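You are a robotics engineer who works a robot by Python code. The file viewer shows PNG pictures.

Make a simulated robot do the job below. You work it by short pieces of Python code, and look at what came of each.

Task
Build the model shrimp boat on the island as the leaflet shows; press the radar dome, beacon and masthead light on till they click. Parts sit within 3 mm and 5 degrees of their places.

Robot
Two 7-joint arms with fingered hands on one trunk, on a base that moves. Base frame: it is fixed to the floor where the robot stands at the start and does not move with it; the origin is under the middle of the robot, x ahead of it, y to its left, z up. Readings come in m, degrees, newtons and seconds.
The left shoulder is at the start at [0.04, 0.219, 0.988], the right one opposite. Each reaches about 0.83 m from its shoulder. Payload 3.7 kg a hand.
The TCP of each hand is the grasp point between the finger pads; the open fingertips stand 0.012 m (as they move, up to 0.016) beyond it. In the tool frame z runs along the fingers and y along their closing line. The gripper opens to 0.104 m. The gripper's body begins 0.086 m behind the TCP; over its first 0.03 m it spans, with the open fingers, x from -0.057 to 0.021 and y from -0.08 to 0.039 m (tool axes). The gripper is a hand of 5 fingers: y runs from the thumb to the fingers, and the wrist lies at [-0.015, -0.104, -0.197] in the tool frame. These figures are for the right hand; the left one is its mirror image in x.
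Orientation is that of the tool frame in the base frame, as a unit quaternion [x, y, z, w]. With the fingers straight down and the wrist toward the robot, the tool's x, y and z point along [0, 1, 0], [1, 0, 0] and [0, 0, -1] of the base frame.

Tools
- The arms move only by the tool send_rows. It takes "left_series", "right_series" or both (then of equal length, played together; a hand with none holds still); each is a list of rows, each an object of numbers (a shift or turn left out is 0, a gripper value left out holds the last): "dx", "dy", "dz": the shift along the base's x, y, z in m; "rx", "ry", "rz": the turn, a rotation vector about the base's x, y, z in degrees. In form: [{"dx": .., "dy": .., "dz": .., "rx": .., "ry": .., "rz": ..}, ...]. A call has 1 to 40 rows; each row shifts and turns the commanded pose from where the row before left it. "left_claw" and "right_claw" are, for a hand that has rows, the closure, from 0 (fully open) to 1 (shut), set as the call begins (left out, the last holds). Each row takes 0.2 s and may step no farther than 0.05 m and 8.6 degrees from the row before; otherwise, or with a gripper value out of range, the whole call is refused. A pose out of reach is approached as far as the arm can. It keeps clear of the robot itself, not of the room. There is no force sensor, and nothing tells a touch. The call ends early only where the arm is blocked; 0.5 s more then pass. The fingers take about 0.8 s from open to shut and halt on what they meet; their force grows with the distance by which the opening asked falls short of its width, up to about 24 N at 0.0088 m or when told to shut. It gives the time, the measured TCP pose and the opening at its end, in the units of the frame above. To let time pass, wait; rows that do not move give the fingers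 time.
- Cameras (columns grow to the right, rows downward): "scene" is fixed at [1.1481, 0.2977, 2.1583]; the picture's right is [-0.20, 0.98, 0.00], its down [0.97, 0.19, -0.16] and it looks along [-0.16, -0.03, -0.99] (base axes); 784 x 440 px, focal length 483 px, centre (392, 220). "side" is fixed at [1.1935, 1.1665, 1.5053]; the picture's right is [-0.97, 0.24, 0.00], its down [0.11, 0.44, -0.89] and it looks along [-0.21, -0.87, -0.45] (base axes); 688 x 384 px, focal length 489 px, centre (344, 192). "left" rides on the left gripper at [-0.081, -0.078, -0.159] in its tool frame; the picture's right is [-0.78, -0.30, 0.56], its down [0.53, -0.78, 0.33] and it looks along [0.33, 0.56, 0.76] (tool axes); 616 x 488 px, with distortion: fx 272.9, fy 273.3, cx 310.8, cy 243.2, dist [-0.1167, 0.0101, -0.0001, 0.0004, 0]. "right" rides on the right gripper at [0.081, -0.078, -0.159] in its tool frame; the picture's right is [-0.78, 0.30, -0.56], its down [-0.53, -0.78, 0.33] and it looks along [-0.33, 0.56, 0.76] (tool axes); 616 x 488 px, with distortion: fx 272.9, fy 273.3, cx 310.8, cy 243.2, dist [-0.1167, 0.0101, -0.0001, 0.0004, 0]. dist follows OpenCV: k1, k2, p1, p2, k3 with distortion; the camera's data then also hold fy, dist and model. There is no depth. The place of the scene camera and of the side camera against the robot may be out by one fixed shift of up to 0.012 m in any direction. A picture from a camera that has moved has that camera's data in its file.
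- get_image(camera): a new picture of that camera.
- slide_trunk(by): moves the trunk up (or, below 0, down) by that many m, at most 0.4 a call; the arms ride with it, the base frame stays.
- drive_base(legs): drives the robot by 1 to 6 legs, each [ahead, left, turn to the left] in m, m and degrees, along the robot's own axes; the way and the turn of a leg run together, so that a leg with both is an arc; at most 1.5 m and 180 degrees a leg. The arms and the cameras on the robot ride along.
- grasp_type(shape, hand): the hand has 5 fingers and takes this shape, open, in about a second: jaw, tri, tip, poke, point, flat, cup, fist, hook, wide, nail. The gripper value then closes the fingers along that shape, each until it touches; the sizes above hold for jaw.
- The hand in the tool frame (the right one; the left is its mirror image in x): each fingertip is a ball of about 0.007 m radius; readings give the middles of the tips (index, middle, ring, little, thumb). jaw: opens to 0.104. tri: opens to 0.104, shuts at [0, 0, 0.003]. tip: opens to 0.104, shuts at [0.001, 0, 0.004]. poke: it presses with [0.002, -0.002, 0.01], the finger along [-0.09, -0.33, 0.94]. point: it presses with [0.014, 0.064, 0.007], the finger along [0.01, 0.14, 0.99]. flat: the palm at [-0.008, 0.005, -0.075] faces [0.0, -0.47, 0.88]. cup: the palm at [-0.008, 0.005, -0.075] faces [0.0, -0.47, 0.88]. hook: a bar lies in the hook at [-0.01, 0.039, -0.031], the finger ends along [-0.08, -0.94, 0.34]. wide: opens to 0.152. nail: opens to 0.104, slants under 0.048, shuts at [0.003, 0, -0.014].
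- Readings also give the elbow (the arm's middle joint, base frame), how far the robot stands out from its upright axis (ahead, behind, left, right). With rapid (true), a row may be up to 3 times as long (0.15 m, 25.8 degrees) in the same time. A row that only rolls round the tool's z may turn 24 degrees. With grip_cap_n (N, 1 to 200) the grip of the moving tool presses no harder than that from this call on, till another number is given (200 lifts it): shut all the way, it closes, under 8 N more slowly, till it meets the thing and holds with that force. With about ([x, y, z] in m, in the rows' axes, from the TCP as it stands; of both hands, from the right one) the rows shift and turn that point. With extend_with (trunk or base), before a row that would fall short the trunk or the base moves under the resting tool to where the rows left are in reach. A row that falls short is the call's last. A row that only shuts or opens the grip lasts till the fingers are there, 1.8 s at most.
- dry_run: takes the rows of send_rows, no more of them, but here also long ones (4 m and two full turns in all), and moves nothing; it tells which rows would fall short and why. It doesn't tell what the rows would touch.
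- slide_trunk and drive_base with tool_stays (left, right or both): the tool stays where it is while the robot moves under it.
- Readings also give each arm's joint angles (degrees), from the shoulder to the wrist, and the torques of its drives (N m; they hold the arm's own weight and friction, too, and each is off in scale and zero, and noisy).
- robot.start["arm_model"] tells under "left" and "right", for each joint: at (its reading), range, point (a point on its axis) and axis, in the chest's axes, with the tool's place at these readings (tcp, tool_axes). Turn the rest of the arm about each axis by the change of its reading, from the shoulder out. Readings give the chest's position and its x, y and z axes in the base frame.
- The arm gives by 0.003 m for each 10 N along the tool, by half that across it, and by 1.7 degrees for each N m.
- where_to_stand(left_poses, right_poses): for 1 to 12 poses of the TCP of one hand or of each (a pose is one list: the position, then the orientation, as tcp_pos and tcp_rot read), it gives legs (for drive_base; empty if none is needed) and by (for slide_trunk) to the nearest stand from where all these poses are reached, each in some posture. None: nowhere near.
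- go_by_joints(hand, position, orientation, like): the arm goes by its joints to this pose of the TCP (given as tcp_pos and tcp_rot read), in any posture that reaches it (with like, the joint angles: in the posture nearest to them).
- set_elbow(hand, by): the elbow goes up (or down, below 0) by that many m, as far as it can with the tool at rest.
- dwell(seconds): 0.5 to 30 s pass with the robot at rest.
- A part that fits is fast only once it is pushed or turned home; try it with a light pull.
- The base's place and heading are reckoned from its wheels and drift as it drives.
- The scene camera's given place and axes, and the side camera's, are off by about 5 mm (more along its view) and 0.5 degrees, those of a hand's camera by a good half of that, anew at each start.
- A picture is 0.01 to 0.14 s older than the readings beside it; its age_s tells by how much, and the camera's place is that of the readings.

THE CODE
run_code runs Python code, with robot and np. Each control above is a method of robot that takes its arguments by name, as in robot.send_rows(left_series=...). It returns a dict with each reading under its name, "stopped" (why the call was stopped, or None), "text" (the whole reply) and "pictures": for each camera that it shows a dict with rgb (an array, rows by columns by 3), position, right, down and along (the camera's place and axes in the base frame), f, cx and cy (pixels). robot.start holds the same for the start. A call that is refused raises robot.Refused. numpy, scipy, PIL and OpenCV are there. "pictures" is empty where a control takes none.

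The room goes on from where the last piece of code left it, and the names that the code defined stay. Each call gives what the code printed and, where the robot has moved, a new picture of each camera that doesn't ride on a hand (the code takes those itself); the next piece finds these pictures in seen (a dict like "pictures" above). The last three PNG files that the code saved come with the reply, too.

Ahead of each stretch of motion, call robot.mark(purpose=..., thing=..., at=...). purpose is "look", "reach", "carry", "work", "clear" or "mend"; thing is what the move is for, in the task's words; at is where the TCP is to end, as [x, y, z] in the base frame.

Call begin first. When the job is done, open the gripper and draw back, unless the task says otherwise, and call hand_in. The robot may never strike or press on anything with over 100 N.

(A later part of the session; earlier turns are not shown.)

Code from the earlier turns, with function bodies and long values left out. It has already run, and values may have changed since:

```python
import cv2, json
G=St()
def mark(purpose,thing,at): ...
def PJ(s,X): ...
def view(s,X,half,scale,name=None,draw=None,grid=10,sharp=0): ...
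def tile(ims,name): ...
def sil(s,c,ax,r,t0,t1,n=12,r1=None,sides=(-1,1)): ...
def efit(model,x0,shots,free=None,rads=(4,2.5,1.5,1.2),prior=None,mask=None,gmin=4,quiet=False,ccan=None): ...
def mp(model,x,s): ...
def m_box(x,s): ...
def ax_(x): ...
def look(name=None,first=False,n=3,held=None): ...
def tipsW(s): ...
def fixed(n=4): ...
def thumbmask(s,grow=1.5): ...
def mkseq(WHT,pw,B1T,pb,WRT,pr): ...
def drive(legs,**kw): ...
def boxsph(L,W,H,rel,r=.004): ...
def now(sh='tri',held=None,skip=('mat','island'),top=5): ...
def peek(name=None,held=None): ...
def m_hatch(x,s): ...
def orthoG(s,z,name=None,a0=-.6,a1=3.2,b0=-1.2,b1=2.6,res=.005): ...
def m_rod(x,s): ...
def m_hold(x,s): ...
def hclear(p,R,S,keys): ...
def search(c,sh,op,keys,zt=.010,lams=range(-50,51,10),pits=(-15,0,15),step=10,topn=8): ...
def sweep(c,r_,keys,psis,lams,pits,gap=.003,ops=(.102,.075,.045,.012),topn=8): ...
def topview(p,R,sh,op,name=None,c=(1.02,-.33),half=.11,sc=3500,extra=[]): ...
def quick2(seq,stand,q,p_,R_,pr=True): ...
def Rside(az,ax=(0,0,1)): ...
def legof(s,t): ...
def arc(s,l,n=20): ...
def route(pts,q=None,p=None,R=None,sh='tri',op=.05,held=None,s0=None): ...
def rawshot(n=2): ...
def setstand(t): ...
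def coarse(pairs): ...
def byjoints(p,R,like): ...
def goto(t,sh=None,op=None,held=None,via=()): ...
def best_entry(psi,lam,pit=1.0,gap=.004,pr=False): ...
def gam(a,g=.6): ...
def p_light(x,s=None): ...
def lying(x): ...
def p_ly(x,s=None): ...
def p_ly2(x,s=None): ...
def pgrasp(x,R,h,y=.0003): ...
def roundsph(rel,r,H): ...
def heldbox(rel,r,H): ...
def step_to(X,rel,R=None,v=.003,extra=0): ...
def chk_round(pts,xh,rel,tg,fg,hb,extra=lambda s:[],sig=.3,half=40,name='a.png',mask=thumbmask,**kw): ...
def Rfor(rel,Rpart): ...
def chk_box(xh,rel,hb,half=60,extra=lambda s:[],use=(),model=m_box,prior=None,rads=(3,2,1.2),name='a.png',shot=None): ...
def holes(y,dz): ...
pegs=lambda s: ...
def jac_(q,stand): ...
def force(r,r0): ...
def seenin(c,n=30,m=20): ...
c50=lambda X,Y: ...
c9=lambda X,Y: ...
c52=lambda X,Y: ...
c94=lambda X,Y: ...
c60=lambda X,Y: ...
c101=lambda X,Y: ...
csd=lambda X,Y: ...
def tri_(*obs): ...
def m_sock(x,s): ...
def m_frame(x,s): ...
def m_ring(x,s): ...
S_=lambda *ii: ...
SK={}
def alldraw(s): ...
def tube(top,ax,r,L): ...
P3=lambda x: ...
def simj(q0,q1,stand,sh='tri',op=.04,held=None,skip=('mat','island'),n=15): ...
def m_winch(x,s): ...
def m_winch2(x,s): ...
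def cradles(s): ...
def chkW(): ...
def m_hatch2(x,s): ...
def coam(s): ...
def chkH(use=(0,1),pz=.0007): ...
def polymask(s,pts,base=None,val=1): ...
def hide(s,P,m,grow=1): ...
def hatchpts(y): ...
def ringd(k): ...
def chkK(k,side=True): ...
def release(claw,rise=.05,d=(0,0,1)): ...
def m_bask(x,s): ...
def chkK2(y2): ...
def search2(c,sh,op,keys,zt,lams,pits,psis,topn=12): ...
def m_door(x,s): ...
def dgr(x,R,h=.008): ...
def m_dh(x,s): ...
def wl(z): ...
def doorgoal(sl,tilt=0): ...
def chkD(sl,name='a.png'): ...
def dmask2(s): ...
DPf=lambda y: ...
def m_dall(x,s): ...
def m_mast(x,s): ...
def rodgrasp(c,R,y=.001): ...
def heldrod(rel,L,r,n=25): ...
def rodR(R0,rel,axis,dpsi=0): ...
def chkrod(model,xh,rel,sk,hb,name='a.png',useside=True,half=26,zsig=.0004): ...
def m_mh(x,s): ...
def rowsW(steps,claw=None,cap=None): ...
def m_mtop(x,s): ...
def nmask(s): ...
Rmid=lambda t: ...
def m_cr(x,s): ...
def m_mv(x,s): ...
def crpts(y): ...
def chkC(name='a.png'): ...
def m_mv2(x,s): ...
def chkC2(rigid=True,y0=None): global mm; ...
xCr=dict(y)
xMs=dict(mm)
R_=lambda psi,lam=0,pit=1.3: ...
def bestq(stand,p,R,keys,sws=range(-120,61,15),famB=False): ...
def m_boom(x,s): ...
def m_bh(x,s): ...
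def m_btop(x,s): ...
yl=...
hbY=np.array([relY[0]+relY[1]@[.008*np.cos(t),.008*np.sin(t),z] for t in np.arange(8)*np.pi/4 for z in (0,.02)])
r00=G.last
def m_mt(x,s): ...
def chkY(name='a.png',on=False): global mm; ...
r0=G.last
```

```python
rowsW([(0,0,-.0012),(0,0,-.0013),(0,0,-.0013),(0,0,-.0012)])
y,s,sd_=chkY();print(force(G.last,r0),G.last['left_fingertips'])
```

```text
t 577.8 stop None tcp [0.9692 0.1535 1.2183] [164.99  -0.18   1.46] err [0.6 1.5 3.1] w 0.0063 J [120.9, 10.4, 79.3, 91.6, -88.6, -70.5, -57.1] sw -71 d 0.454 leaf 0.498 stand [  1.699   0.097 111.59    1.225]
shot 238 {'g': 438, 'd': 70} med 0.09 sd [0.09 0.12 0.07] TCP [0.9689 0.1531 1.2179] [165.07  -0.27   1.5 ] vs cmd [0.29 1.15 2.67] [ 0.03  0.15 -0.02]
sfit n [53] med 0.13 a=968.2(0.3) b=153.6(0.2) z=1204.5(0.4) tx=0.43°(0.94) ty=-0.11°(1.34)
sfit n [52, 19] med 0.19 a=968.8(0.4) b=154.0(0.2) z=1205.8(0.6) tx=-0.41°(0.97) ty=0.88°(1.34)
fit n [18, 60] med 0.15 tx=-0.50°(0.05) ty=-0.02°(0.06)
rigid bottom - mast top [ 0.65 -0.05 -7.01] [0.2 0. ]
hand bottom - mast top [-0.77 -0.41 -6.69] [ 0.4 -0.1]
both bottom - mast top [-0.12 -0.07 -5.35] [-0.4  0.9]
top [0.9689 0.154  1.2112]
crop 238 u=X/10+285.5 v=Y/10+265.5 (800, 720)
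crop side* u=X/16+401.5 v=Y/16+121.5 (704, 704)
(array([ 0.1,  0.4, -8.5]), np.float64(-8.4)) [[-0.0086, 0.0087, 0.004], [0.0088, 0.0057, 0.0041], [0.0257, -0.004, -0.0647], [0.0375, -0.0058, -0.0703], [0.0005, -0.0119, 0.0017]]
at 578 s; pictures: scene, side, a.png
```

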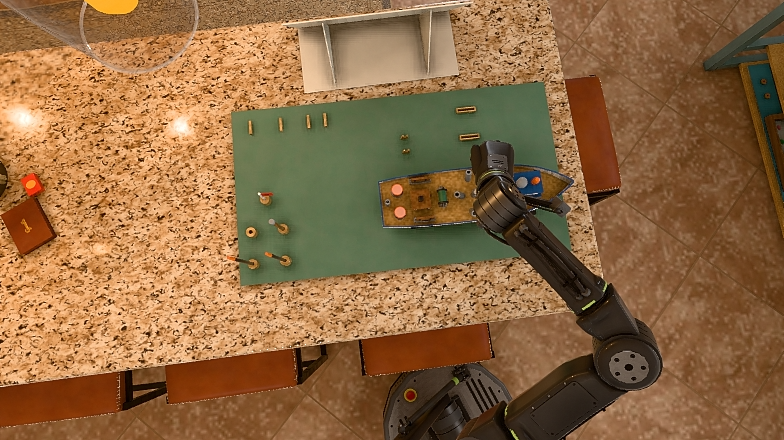

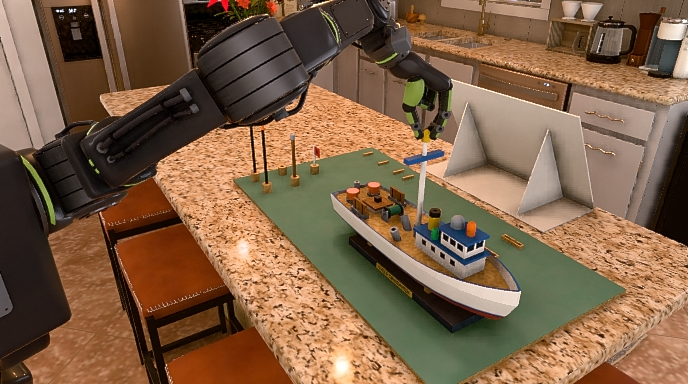

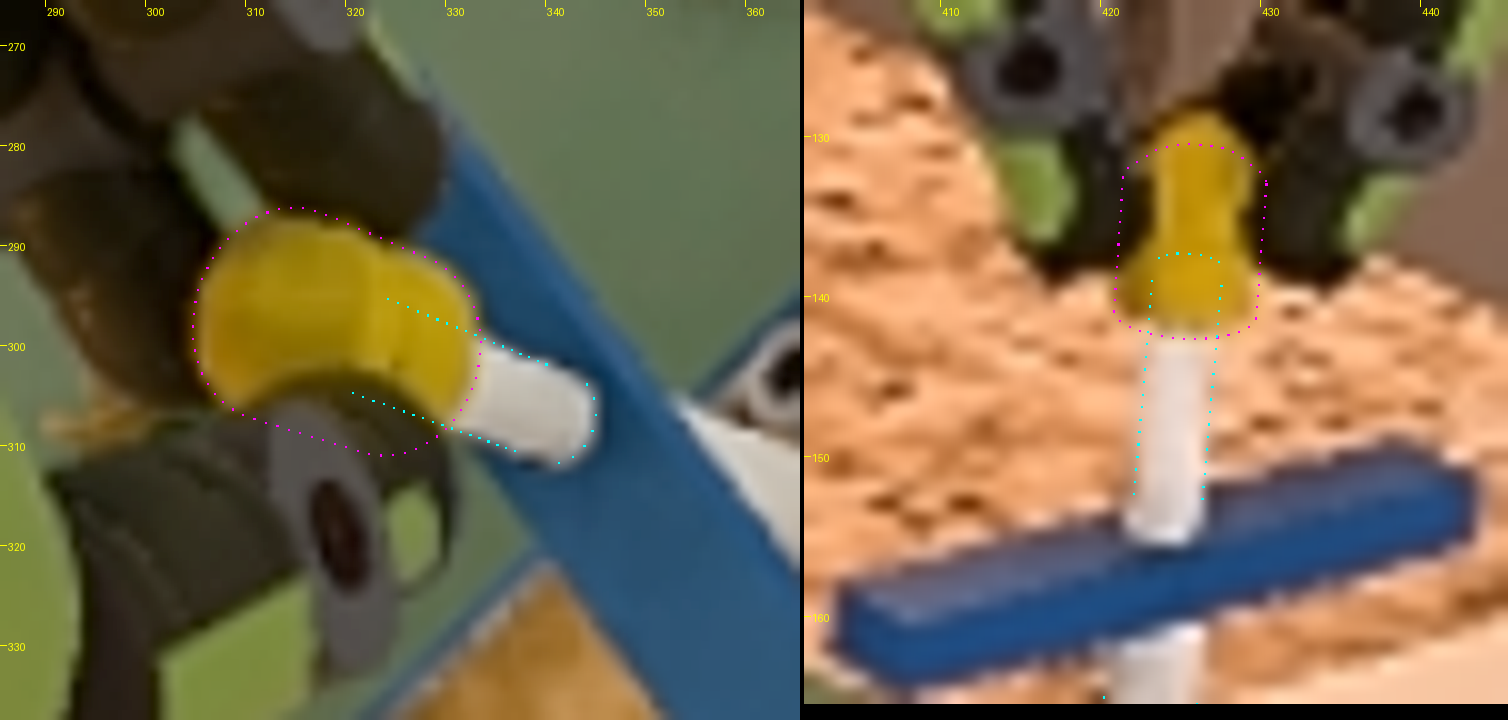

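```python
rowsW([(0,-.0003,-.0012),(0,-.0003,-.0012),(0,-.0003,-.0011),(0,0,-.001),(0,0,0)])
y,s,sd_=chkY();print(force(G.last,r0),G.last['left_fingertips'])
```

```text
t 579.1 stop None tcp [0.969  0.1521 1.2131] [165.    -0.1    1.54] err [ 0.1 -0.1 -0.3] w 0.0061 J [121.6, 10.5, 80.2, 92.0, -89.1, -69.3, -57.7] sw -69 d 0.453 leaf 0.496 stand [  1.699   0.097 111.603   1.224]
shot 239 {'g': 420, 'd': 64} med 0.09 sd [0.09 0.12 0.07] TCP [0.9687 0.1512 1.2138] [165.02  -0.16   1.55] vs cmd [-0.2  -1.    0.48] [-0.1   0.08 -0.04]
sfit n [48] med 0.15 a=967.9(0.3) b=151.7(0.2) z=1200.5(0.4) tx=0.51°(0.98) ty=-0.28°(1.34)
sfit n [52, 22] med 0.15 a=968.5(0.4) b=152.0(0.2) z=1201.7(0.6) tx=-0.34°(0.96) ty=0.90°(1.33)
fit n [11, 57] med 0.14 tx=0.11°(0.04) ty=-0.14°(0.05)
rigid bottom - mast top [  0.82   0.04 -11.04] [0.1 0.1]
hand bottom - mast top [ -0.6   -0.28 -10.69] [ 0.5 -0.3]
both bottom - mast top [-0.03  0.02 -9.46] [-0.3  0.9]
top [0.9685 0.152  1.2112]
crop 239 u=X/10+285.5 v=Y/10+265.5 (800, 720)
crop side* u=X/16+400.5 v=Y/16+123.5 (704, 704)
(array([-0.2, -0.7, -8.1]), np.float64(-8.2)) [[-0.0083, 0.0103, 0.004], [0.0088, 0.0057, 0.0041], [0.0257, -0.004, -0.0647], [0.0375, -0.0058, -0.0703], [0.0005, -0.0119, 0.0017]]
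at 579 s; pictures: scene, side, a.png
```

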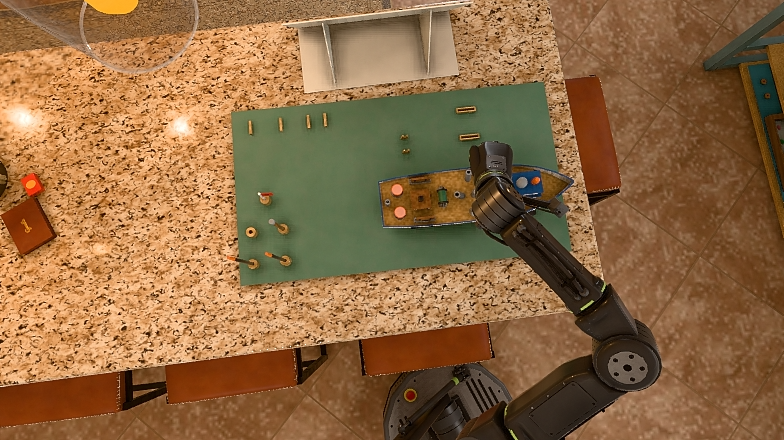

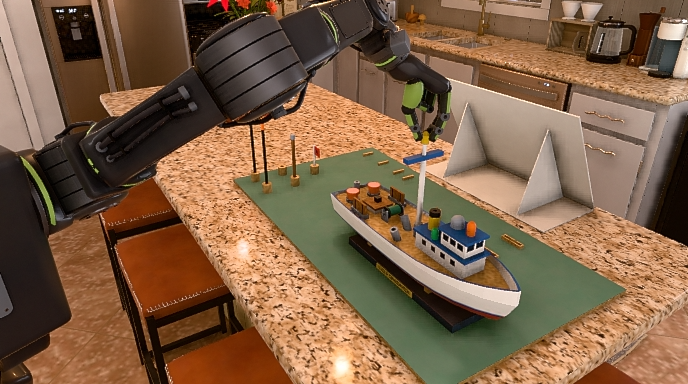

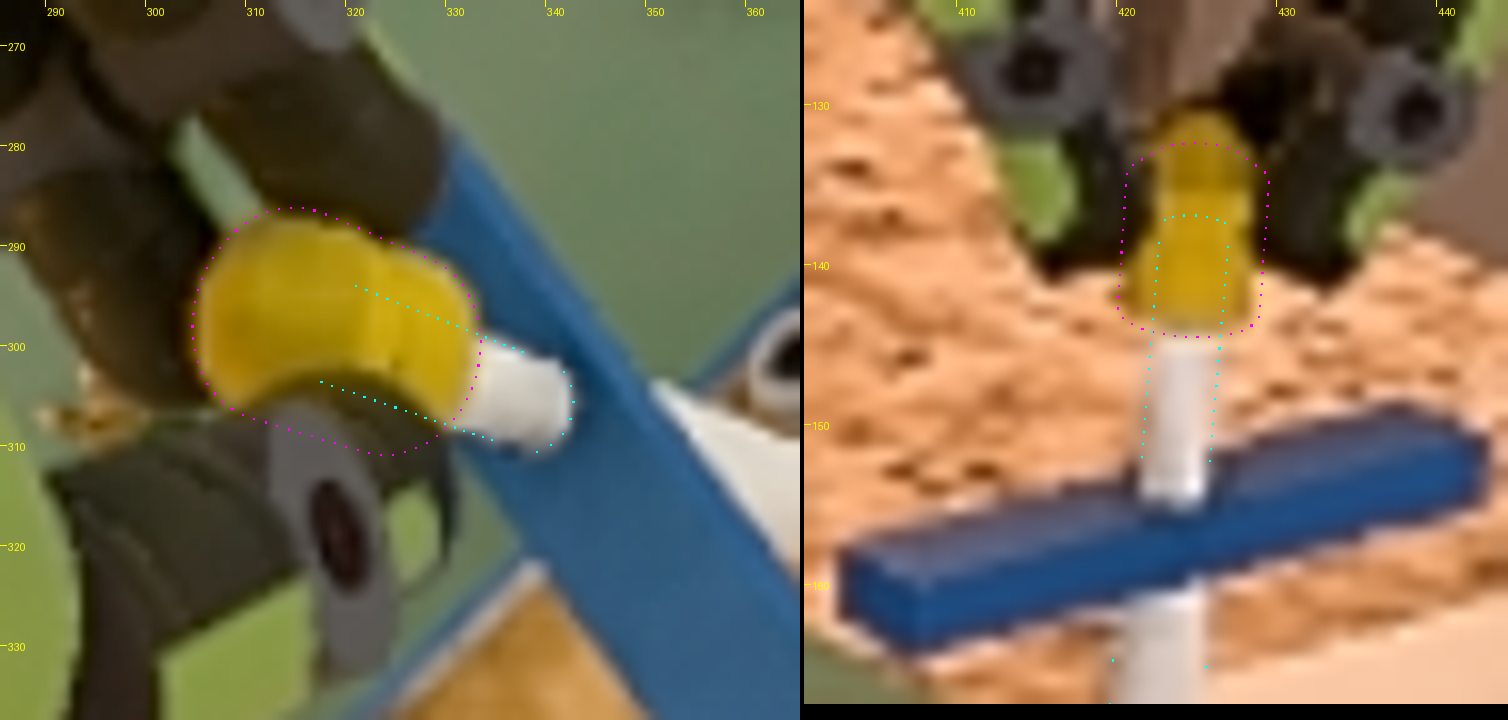

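```python
rowsW([(0,0,-.0012),(0,0,-.0012),(0,0,-.0011),(0,0,-.001),(0,0,0)])
y,s,sd_=chkY();print(force(G.last,r0),G.last['left_fingertips'])
```

```text
t 580.3 stop None tcp [0.9697 0.152  1.2127] [165.    -0.18   1.78] err [1.1 0.8 3.4] w 0.0068 J [121.3, 10.4, 80.4, 92.3, -88.6, -69.1, -58.0] sw -70 d 0.452 leaf 0.495 stand [  1.699   0.097 111.602   1.224]
shot 240 {'g': 425, 'd': 65} med 0.09 sd [0.09 0.13 0.07] TCP [0.9696 0.1516 1.2129] [165.02  -0.11   1.81] vs cmd [0.95 0.42 3.5 ] [ 0.03  0.26 -0.  ]
sfit n [50] med 0.14 a=968.8(0.3) b=152.1(0.2) z=1199.6(0.4) tx=1.73°(1.01) ty=-0.44°(1.37)
sfit n [48, 18] med 0.18 a=969.5(0.4) b=152.5(0.2) z=1201.0(0.7) tx=0.81°(1.09) ty=0.73°(1.43)
fit n [10, 54] med 0.16 tx=-0.06°(0.05) ty=0.25°(0.06)
rigid bottom - mast top [  0.42  -0.1  -12.03] [0.1 0.4]
hand bottom - mast top [ -1.03  -0.47 -11.56] [ 1.7 -0.4]
both bottom - mast top [ -0.36  -0.14 -10.24] [0.8 0.7]
top [0.9698 0.1526 1.2112]
crop 240 u=X/10+285.5 v=Y/10+265.5 (800, 720)
crop side* u=X/16+400.5 v=Y/16+124.5 (704, 704)
(array([  1.9,  -0.1, -13.9]), np.float64(-14.3)) [[-0.0083, 0.0103, 0.004], [0.0091, 0.006, 0.0028], [0.0257, -0.004, -0.0647], [0.0375, -0.0058, -0.0703], [0.0005, -0.0119, 0.0017]]
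at 580 s; pictures: scene, side, a.png
```

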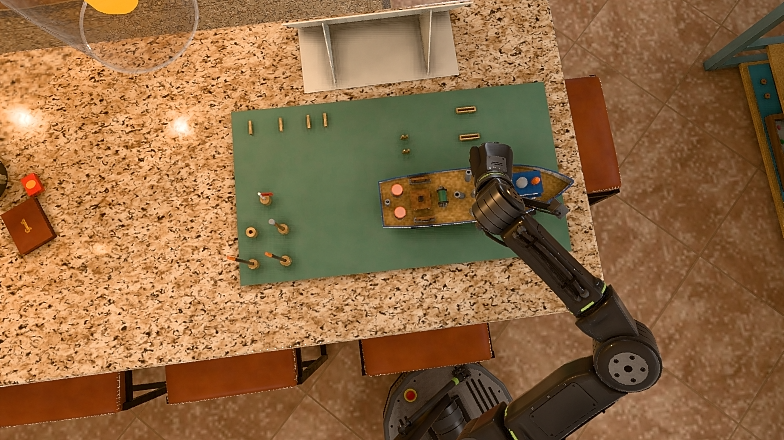

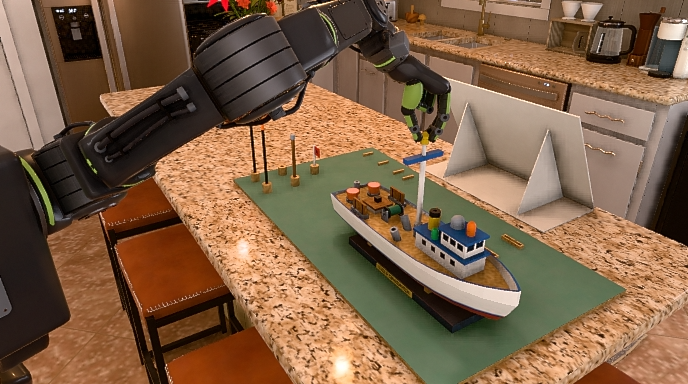

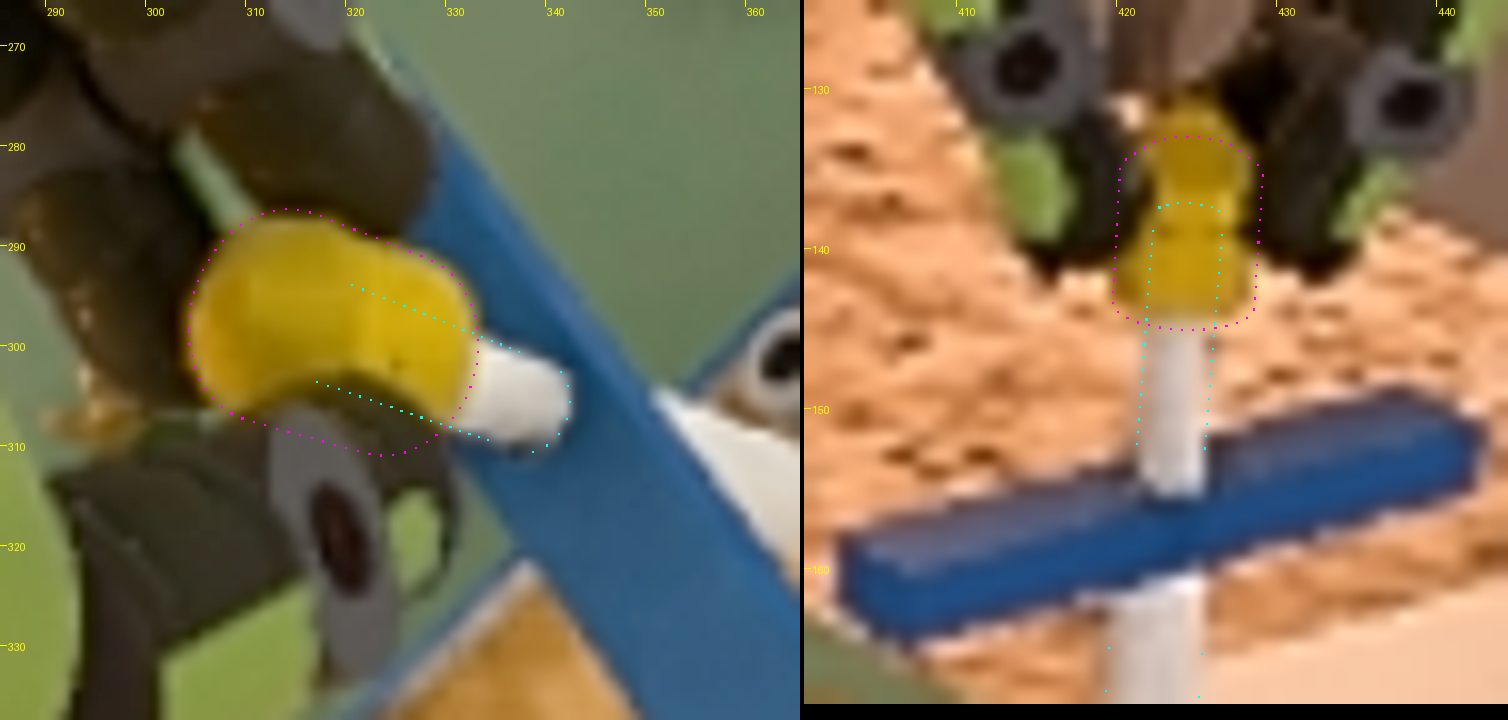

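```python
rowsW([(-.0004,0,-.0015),(-.0003,0,-.0015),(0,0,0)])
y,s,sd_=chkY();print(force(G.last,r0),G.last['left_fingertips'])
```

```text
t 581.1 stop None tcp [0.9701 0.1537 1.2123] [165.01  -0.1    2.02] err [1.2 2.  2.4] w 0.0068 J [121.1, 10.4, 80.5, 92.2, -88.4, -68.9, -58.0] sw -70 d 0.452 leaf 0.494 stand [  1.699   0.097 111.609   1.223]
shot 241 {'g': 387, 'd': 61} med 0.10 sd [0.1  0.13 0.07] TCP [0.9691 0.1528 1.2095] [164.99  -0.14   1.73] vs cmd [ 0.19  1.15 -0.32] [ 0.   -0.09 -0.03]
sfit n [29] med 0.37 a=967.9(0.4) b=153.5(0.3) z=1196.5(0.4) tx=1.71°(1.27) ty=-1.22°(1.53)
sfit n [31, 4] med 0.27 a=967.9(0.5) b=153.7(0.3) z=1197.3(0.8) tx=1.00°(1.22) ty=0.09°(1.58)
fit n [7, 50] med 0.15 tx=-1.29°(0.10) ty=-0.79°(0.07)
rigid bottom - mast top [  3.34  -3.01 -15.29] [0.1 0.3]
hand bottom - mast top [  1.43  -3.14 -14.68] [ 1.7 -1.2]
both bottom - mast top [  1.46  -2.98 -13.84] [1.  0.1]
top [0.9664 0.1566 1.2111]
crop 241 u=X/10+285.5 v=Y/10+265.5 (800, 720)
crop side* u=X/16+401.5 v=Y/16+126.5 (704, 704)
(array([  0.4,   0.1, -18.2]), np.float64(-18.2)) [[-0.0093, 0.0098, 0.0041], [0.0091, 0.006, 0.0028], [0.0257, -0.004, -0.0647], [0.0375, -0.0058, -0.0703], [0.0005, -0.0119, 0.0017]]
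at 581 s; pictures: scene, side, a.png
```

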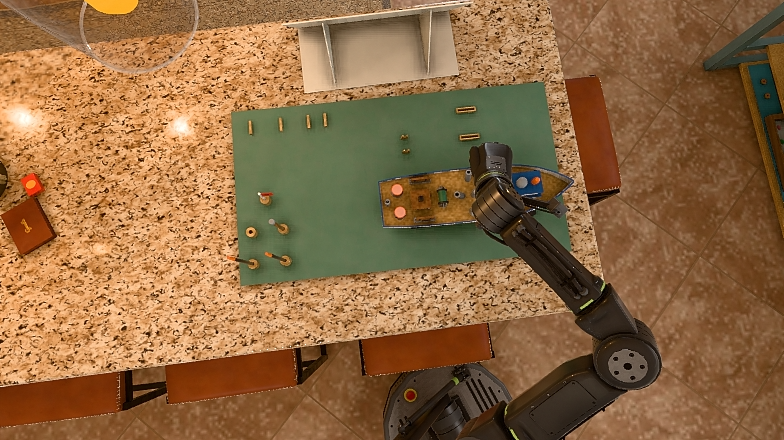

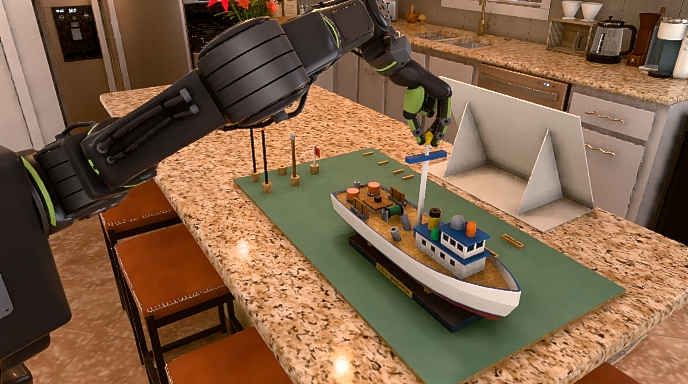

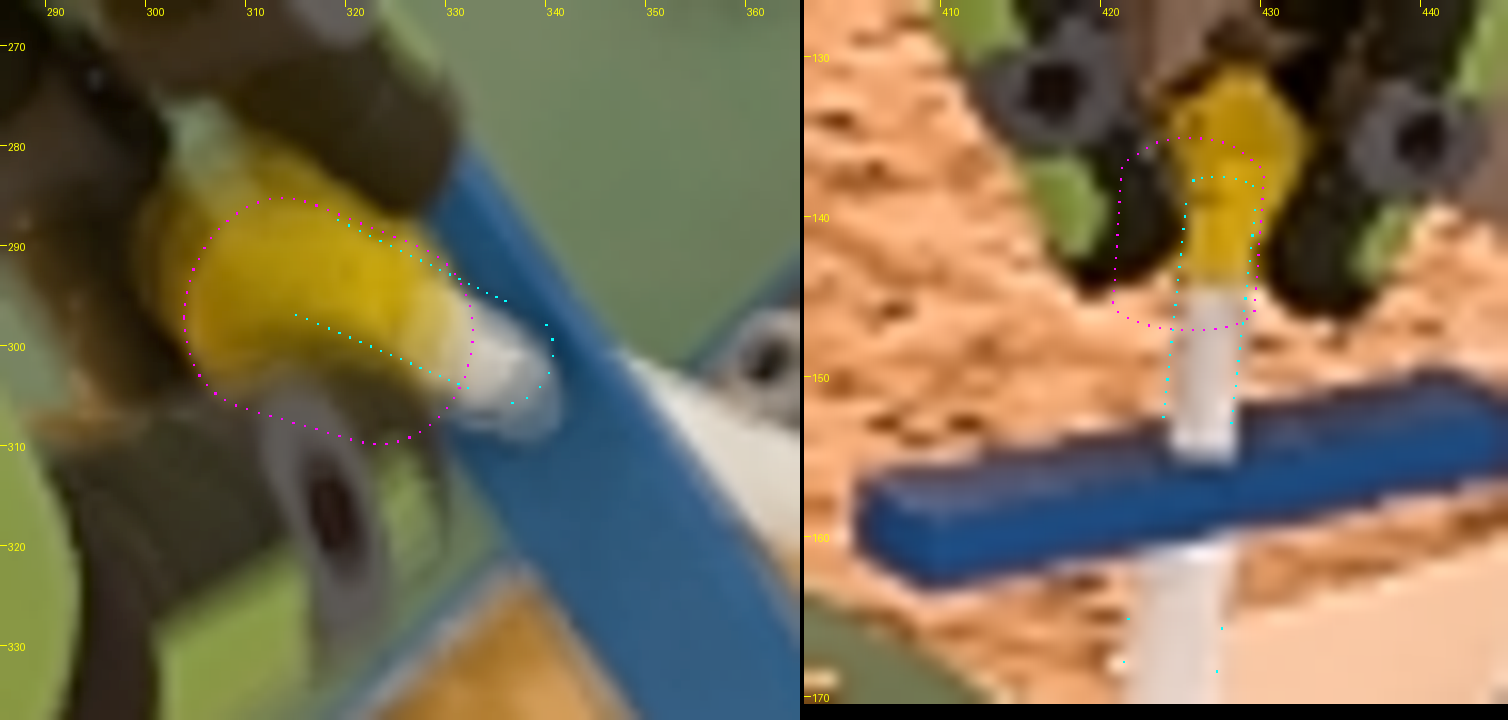

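```python
s=look(held=hbY);sc_,sd_=fixed(6)
r=G.last;print(r['left_fingertips'],r['left_gripper_width'],s['tips'])
a_=gam(view(s,(325,300),(60,50),7,draw=[mp(m_box,xCr,s)]),.8)
b_=gam(view(sd_,(425,150),(26,30),12,draw=[mp(m_box,xCr,sd_),mp(m_mt,xMs,sd_)]),1);tile([a_,b_],'a.png')
gam(view(sd_,(425,200),(40,45),9,draw=[mp(m_mast,xMs,sd_),mp(m_sock,SK['mast'],sd_)]),1).save('b.png')
```

```text
shot 242 {'g': 384, 'd': 60} med 0.08 sd [0.09 0.13 0.07] TCP [0.968  0.1528 1.2061] [165.02  -0.19   1.56] vs cmd [-1.05  0.04 -3.38] [-0.   -0.18  0.03]
[[-0.0093, 0.0098, 0.0041], [0.0091, 0.006, 0.0028], [0.0257, -0.004, -0.0647], [0.0375, -0.0058, -0.0703], [0.0005, -0.0119, 0.0017]] 0.0068 [[-0.0093  0.0098  0.0041]
 [ 0.0091  0.006   0.0028]
 [ 0.0257 -0.004  -0.0647]
 [ 0.0375 -0.0058 -0.0703]
 [ 0.0005 -0.0119  0.0017]]
crop 242 u=X/7+264.5 v=Y/7+249.5 (840, 700)
crop side* u=X/12+398.5 v=Y/12+119.5 (624, 720)
crop side* u=X/9+384.5 v=Y/9+154.5 (720, 810)
at 581 s; pictures: a.png, b.png
```

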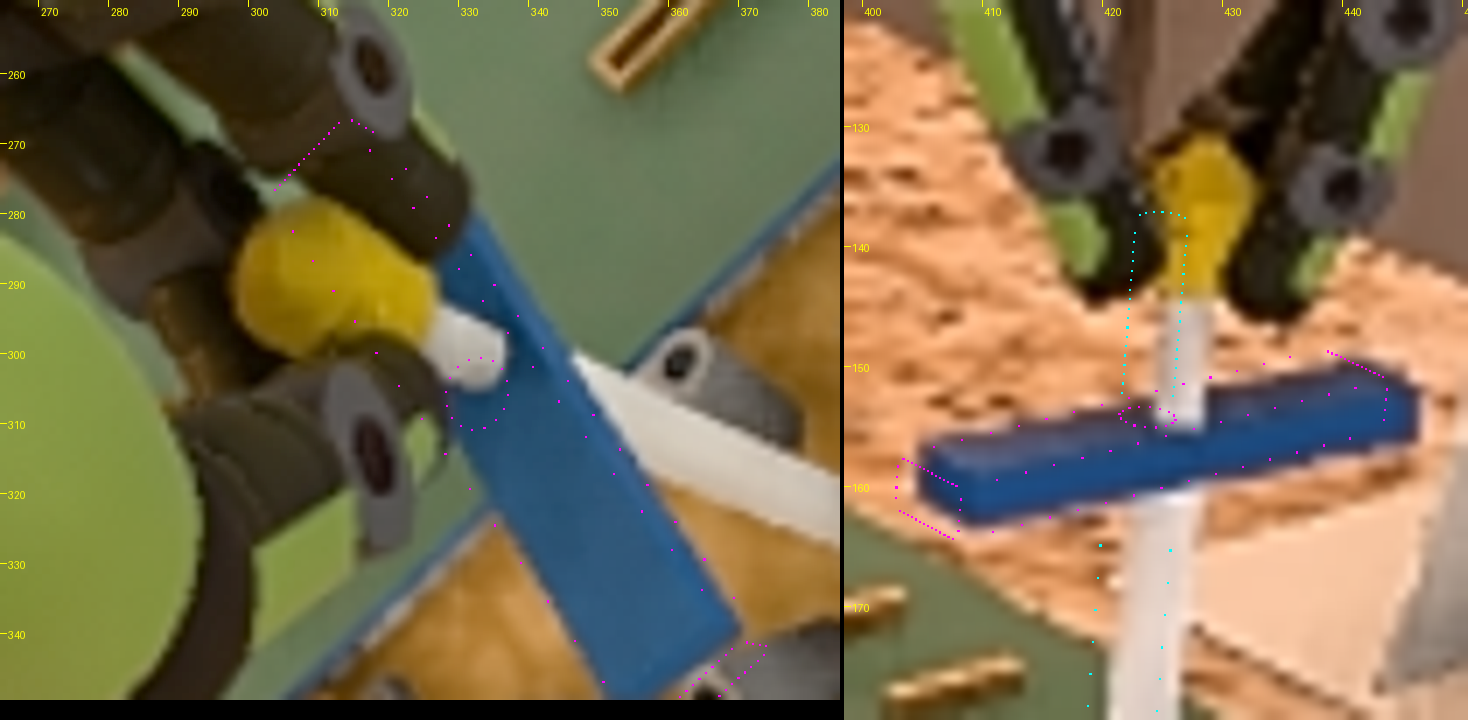

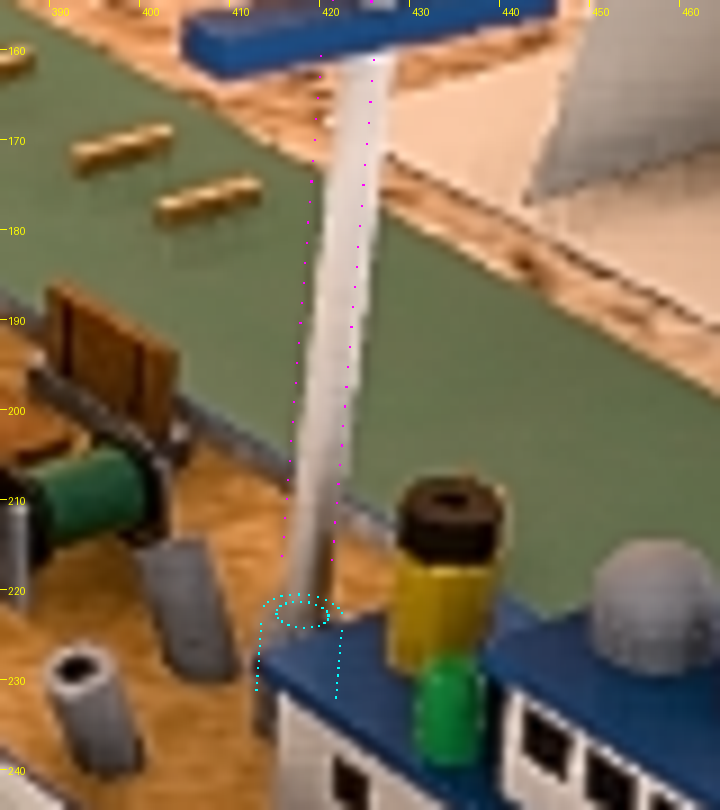

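```python
def m_ml(x,s):
    ax=ax_(x);c=P3(x)
    if 'dist' in s: return sil(s,c,ax,x['r'],.035,x['Ls']-.05,20)+sil(s,c,ax,x['r2'],x['Ls']+.010,x['Ls']+.02,6)
    return sil(s,c,ax,x['r'],.04,x['Ls']-.012,24)+sil(s,c,ax,x['r2'],x['Ls']+.014,x['Ls']+.024,6)
def fitMC(s,sd,m0,c0,mk=None,quiet=False):
    mk=thumbmask(s) if mk is None else mk
    u=PJ(s,tipsW(s))
    for i,root in((0,(250,212)),(1,(240,232))): cv2.line(mk,tuple(int(v) for v in u[i]),root,0,26)
    m=efit(m_ml,m0,[s,sd],['tx','ty'],rads=(4,3,2,1.5,1.2),mask={s['id']:hide(s,crpts(c0),mk.copy())})
    c0=dict(c0);cc=P3(m)+ax_(m)*.158;c0.update(a=cc[0],b=cc[1]);LP=p_light(dict(yl,a=cc[0],b=cc[1],z=1.2,H=.021));mk=hide(s,LP,mk)
    c=efit(lambda x,s:m_box(x,s)[:-1],c0,[s,sd],['a','b','z','yaw','tx','ty'],rads=(3,2,1.5,1.2),mask={s['id']:mk},prior=dict(a=.001,b=.001,z=.002,yaw=.1,tx=.03,ty=.03))
    print('mast top',P3(m)+ax_(m)*m['L'],'crosstree yaw',round(np.degrees(c['yaw'])%180,2),'z',round(c['z'],4));return m,c
m1,c1_=fitMC(s,sd_,dict(xMs,tx=0.,ty=-.028),dict(xCr,yaw=xCr['yaw']-.05))
a_=gam(view(s,(335,305),(60,50),7,draw=[mp(m_box,c1_,s),mp(m_ml,m1,s)]),.8)
b_=gam(view(sd_,(425,150),(26,30),12,draw=[mp(m_box,c1_,sd_),mp(m_ml,m1,sd_)]),1);tile([a_,b_],'a.png')
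```

```text
fit n [40, 60] med 0.12 tx=-1.08°(0.14) ty=-1.12°(0.20)
fit n [48, 95] med 0.15 a=968.3(0.1) b=157.5(0.1) z=1183.2(0.2) yaw=-183.22°(0.23) tx=1.78°(1.00) ty=-1.68°(0.23)
mast top [0.9653 0.1559 1.2111] crosstree yaw 176.78 z 1.1832
crop 242 u=X/7+274.5 v=Y/7+254.5 (840, 700)
crop side* u=X/12+398.5 v=Y/12+119.5 (624, 720)
at 581 s; pictures: a.png
```

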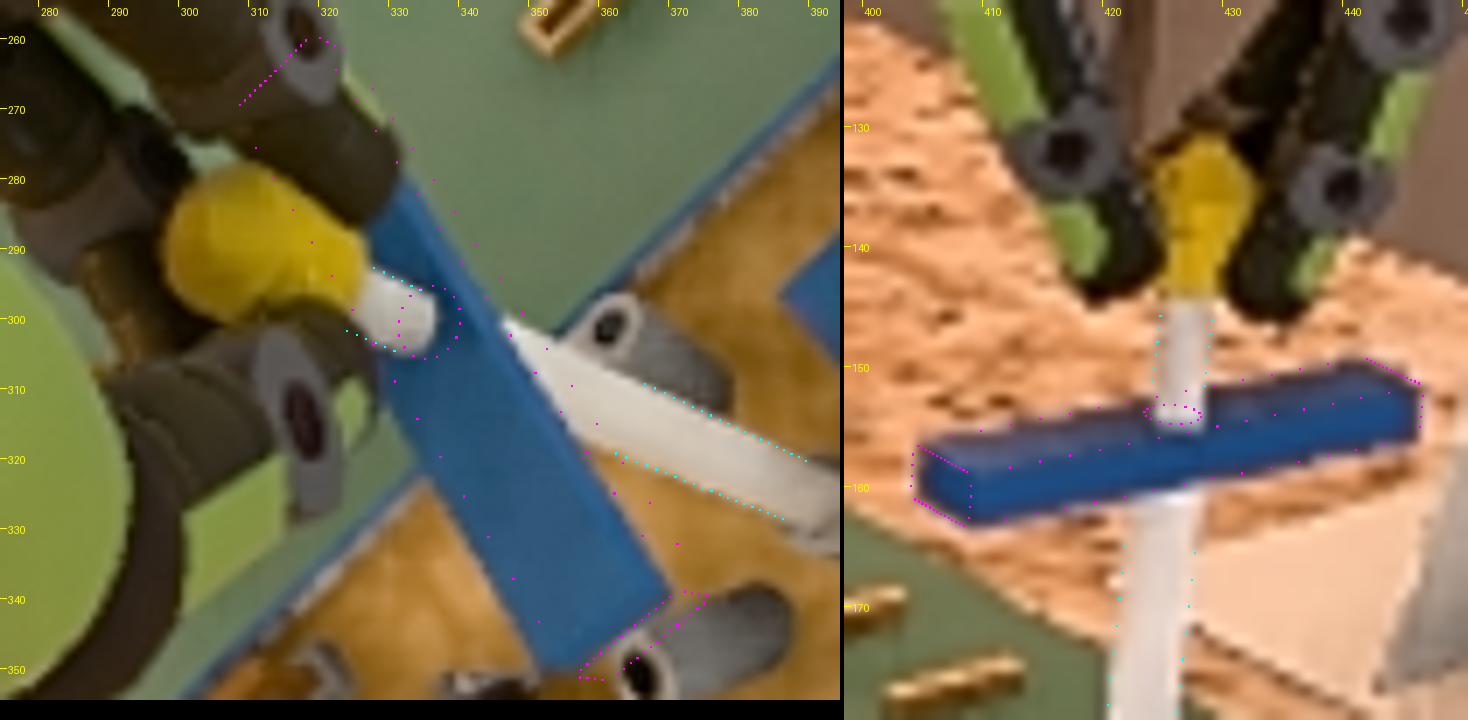

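```python
r1=G.last
rowsW([(.001,0,.0003),(.0012,-.0003,.0005),(.0008,-.0003,.001),(0,0,.0015),(0,0,.0015),(0,0,.001),(0,0,0)],claw=1,cap=3)
s=look(held=hbY);sc_,sd_=fixed(6);print(force(G.last,r00),G.last['left_fingertips'])
a_=gam(view(s,(325,300),(60,50),7,draw=[mp(m_box,xCr,s)]),.8)
b_=gam(view(sd_,(425,150),(26,30),12,draw=[mp(m_box,xCr,sd_),mp(m_mt,xMs,sd_)]),1);tile([a_,b_],'a.png')
```

```text
t 583.4 stop None tcp [0.9705 0.1503 1.2071] [165.01  -0.18   1.29] err [-0.5 -1.9 -4.8] w 0.0056 J [121.1, 10.3, 80.6, 93.1, -88.6, -69.3, -58.5] sw -70 d 0.449 leaf 0.495 stand [  1.699   0.097 111.611   1.225]
shot 243 {'g': 389, 'd': 64} med 0.07 sd [0.09 0.13 0.07] TCP [0.9702 0.1503 1.2071] [165.05  -0.21   1.26] vs cmd [-0.83 -1.88 -4.83] [-0.05 -0.29  0.03]
(array([ 0.6, -0.9, -0.2]), np.float64(-0.6)) [[-0.0098, 0.012, 0.0041], [0.0089, 0.0036, 0.0025], [0.0254, -0.0055, -0.0625], [0.0363, -0.0067, -0.0668], [-0.0003, -0.0115, 0.0021]]
crop 243 u=X/7+264.5 v=Y/7+249.5 (840, 700)
crop side* u=X/12+398.5 v=Y/12+119.5 (624, 720)
at 583 s; pictures: scene, side, a.png
```

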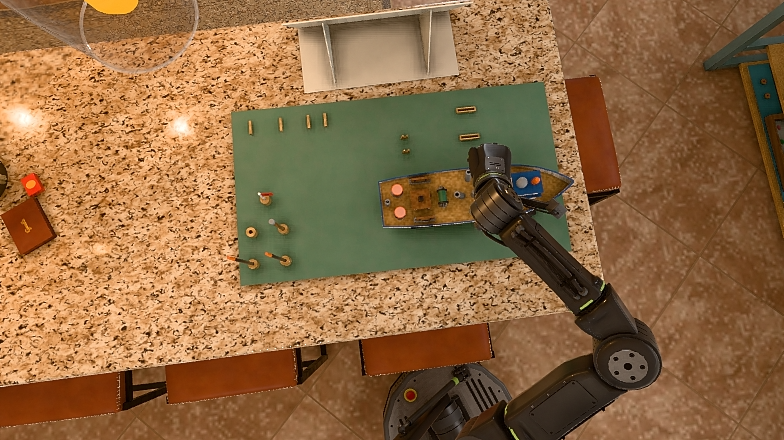

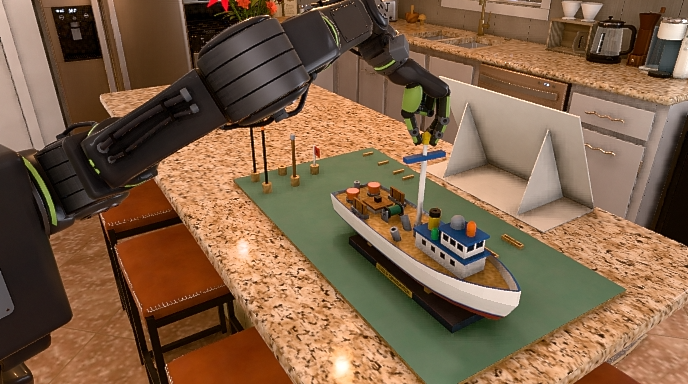

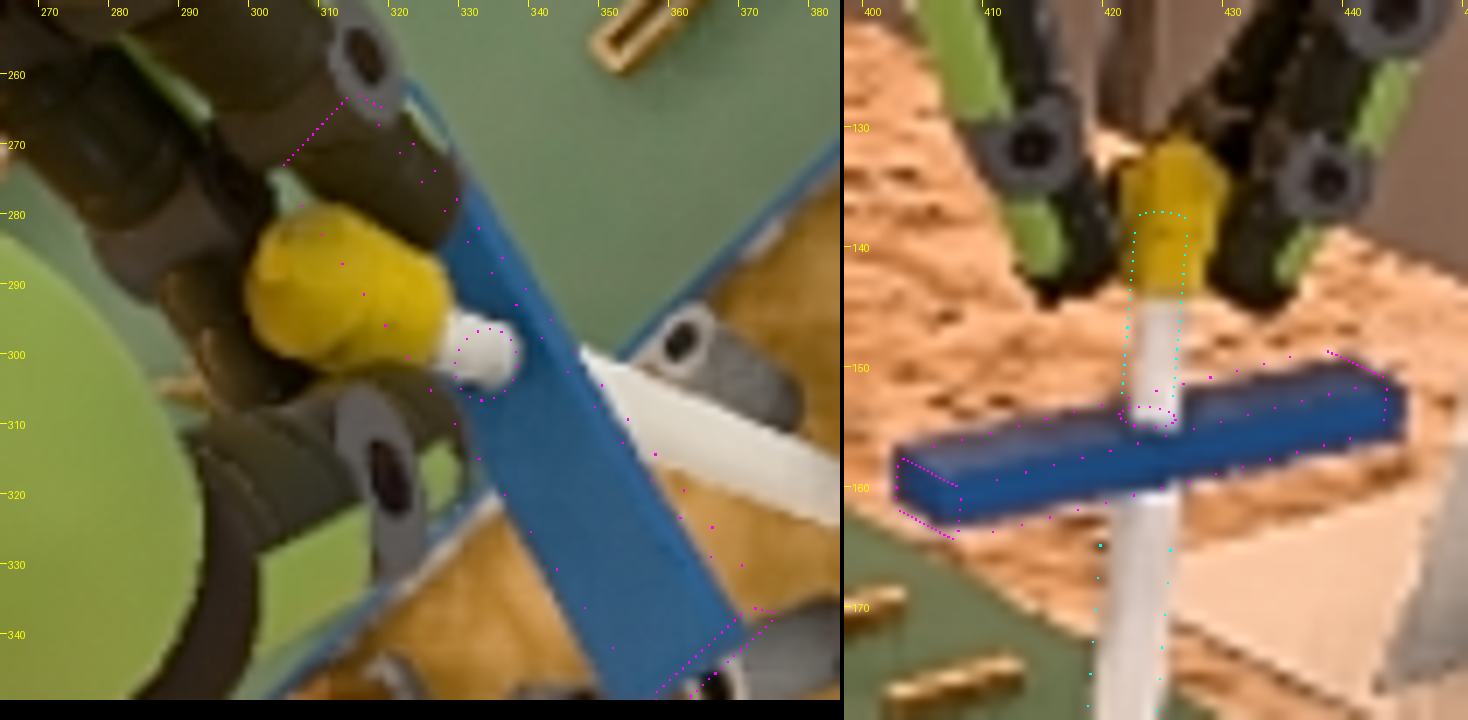

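```python
sdA=sd_;r1=G.last
rowsW([(0,0,.001),(0,0,.0015),(0,0,.0015),(0,0,0)])
s=look(held=hbY);sc_,sd_=fixed(6);print(force(G.last,r1),G.last['left_fingertips'])
a_=gam(view(sdA,(425,150),(26,30),12,draw=[mp(m_box,xCr,sd_),mp(m_mt,xMs,sd_)]),1)
b_=gam(view(sd_,(425,150),(26,30),12,draw=[mp(m_box,xCr,sd_),mp(m_mt,xMs,sd_)]),1);tile([a_,b_],'a.png')
```

```text
t 584.4 stop None tcp [0.9694 0.1507 1.2115] [165.01  -0.18   1.29] err [-0.8  0.3  0.4] w 0.0065 J [121.4, 10.3, 80.1, 92.7, -88.9, -69.7, -58.1] sw -70 d 0.450 leaf 0.497 stand [  1.699   0.097 111.614   1.225]
shot 244 {'g': 388, 'd': 61} med 0.08 sd [0.1  0.12 0.07] TCP [0.9703 0.1504 1.2111] [165.05  -0.23   1.27] vs cmd [ 0.11  0.04 -0.03] [0.01 0.   0.  ]
(array([0.3, 0.7, 1.3]), np.float64(1.4)) [[-0.0099, 0.0132, 0.005], [0.0086, 0.0019, 0.0023], [0.0249, -0.0062, -0.0599], [0.0363, -0.0067, -0.0668], [-0.0003, -0.0115, 0.0021]]
crop side* u=X/12+398.5 v=Y/12+119.5 (624, 720)
crop side* u=X/12+398.5 v=Y/12+119.5 (624, 720)
at 584 s; pictures: scene, side, a.png
```

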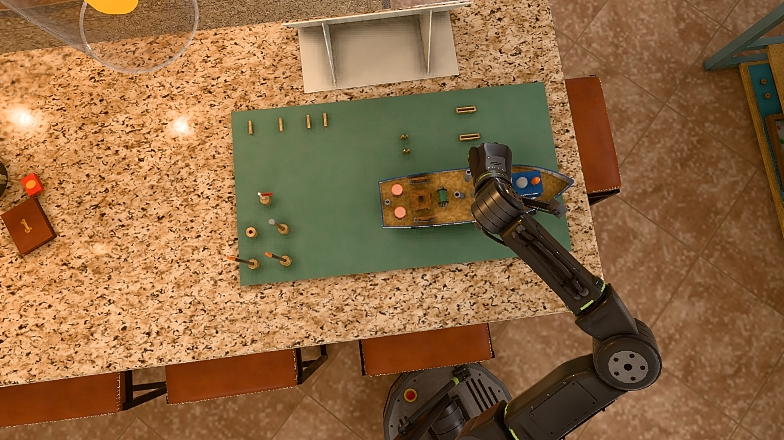

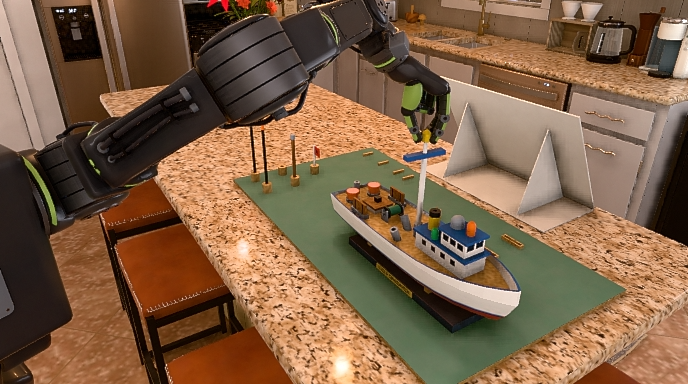

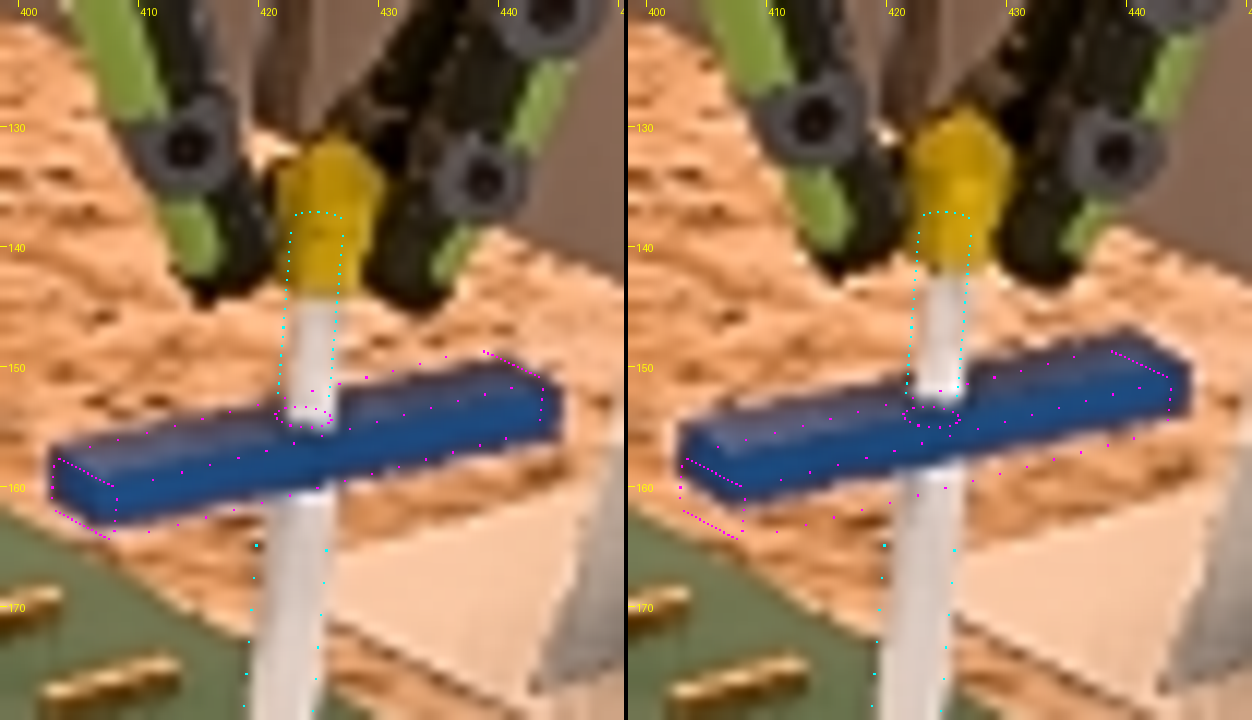

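```python
def fitC(s,sd,c0,lz=1.2,rads=(3,2,1.5,1.2)):
    mk=thumbmask(s);u=PJ(s,tipsW(s))
    for i,root in((0,(250,212)),(1,(240,232))): cv2.line(mk,tuple(int(v) for v in u[i]),root,0,26)
    LP=np.vstack([p_light(dict(yl,a=c0['a'],b=c0['b'],z=lz,H=.021)),P3(c0)[None]+[[.004,0,0],[-.004,0,0],[0,.004,0],[0,-.004,0]]]);mk=hide(s,LP,mk)
    c=efit(lambda x,s:m_box(x,s)[:-1],c0,[s,sd],['a','b','z','yaw','tx','ty'],rads=rads,mask={s['id']:mk},prior=dict(a=.002,b=.002,z=.002,yaw=.1,tx=.03,ty=.03))
    print('crosstree yaw',round((np.degrees(c['yaw'])+90)%180-90,2))
    a_=gam(view(s,P3(c),(60,55),7,draw=[mp(m_box,c,s)]),.8);b_=gam(view(sd,P3(c),(26,30),12,draw=[mp(m_box,c,sd)]),1);tile([a_,b_],'a.png');return c
c2=fitC(s,sd_,dict(xCr,a=.968,b=.153,z=1.185,yaw=xCr['yaw']-.06),1.204)
```

```text
fit n [52, 91] med 0.12 a=967.8(0.1) b=153.0(0.1) z=1185.0(0.2) yaw=-184.72°(0.31) tx=1.09°(0.98) ty=-0.79°(0.25)
crosstree yaw -4.72
crop 244 u=X/7+272.5 v=Y/7+244.5 (840, 770)
crop side* u=X/12+397.5 v=Y/12+121.5 (624, 720)
at 584 s; pictures: a.png
```

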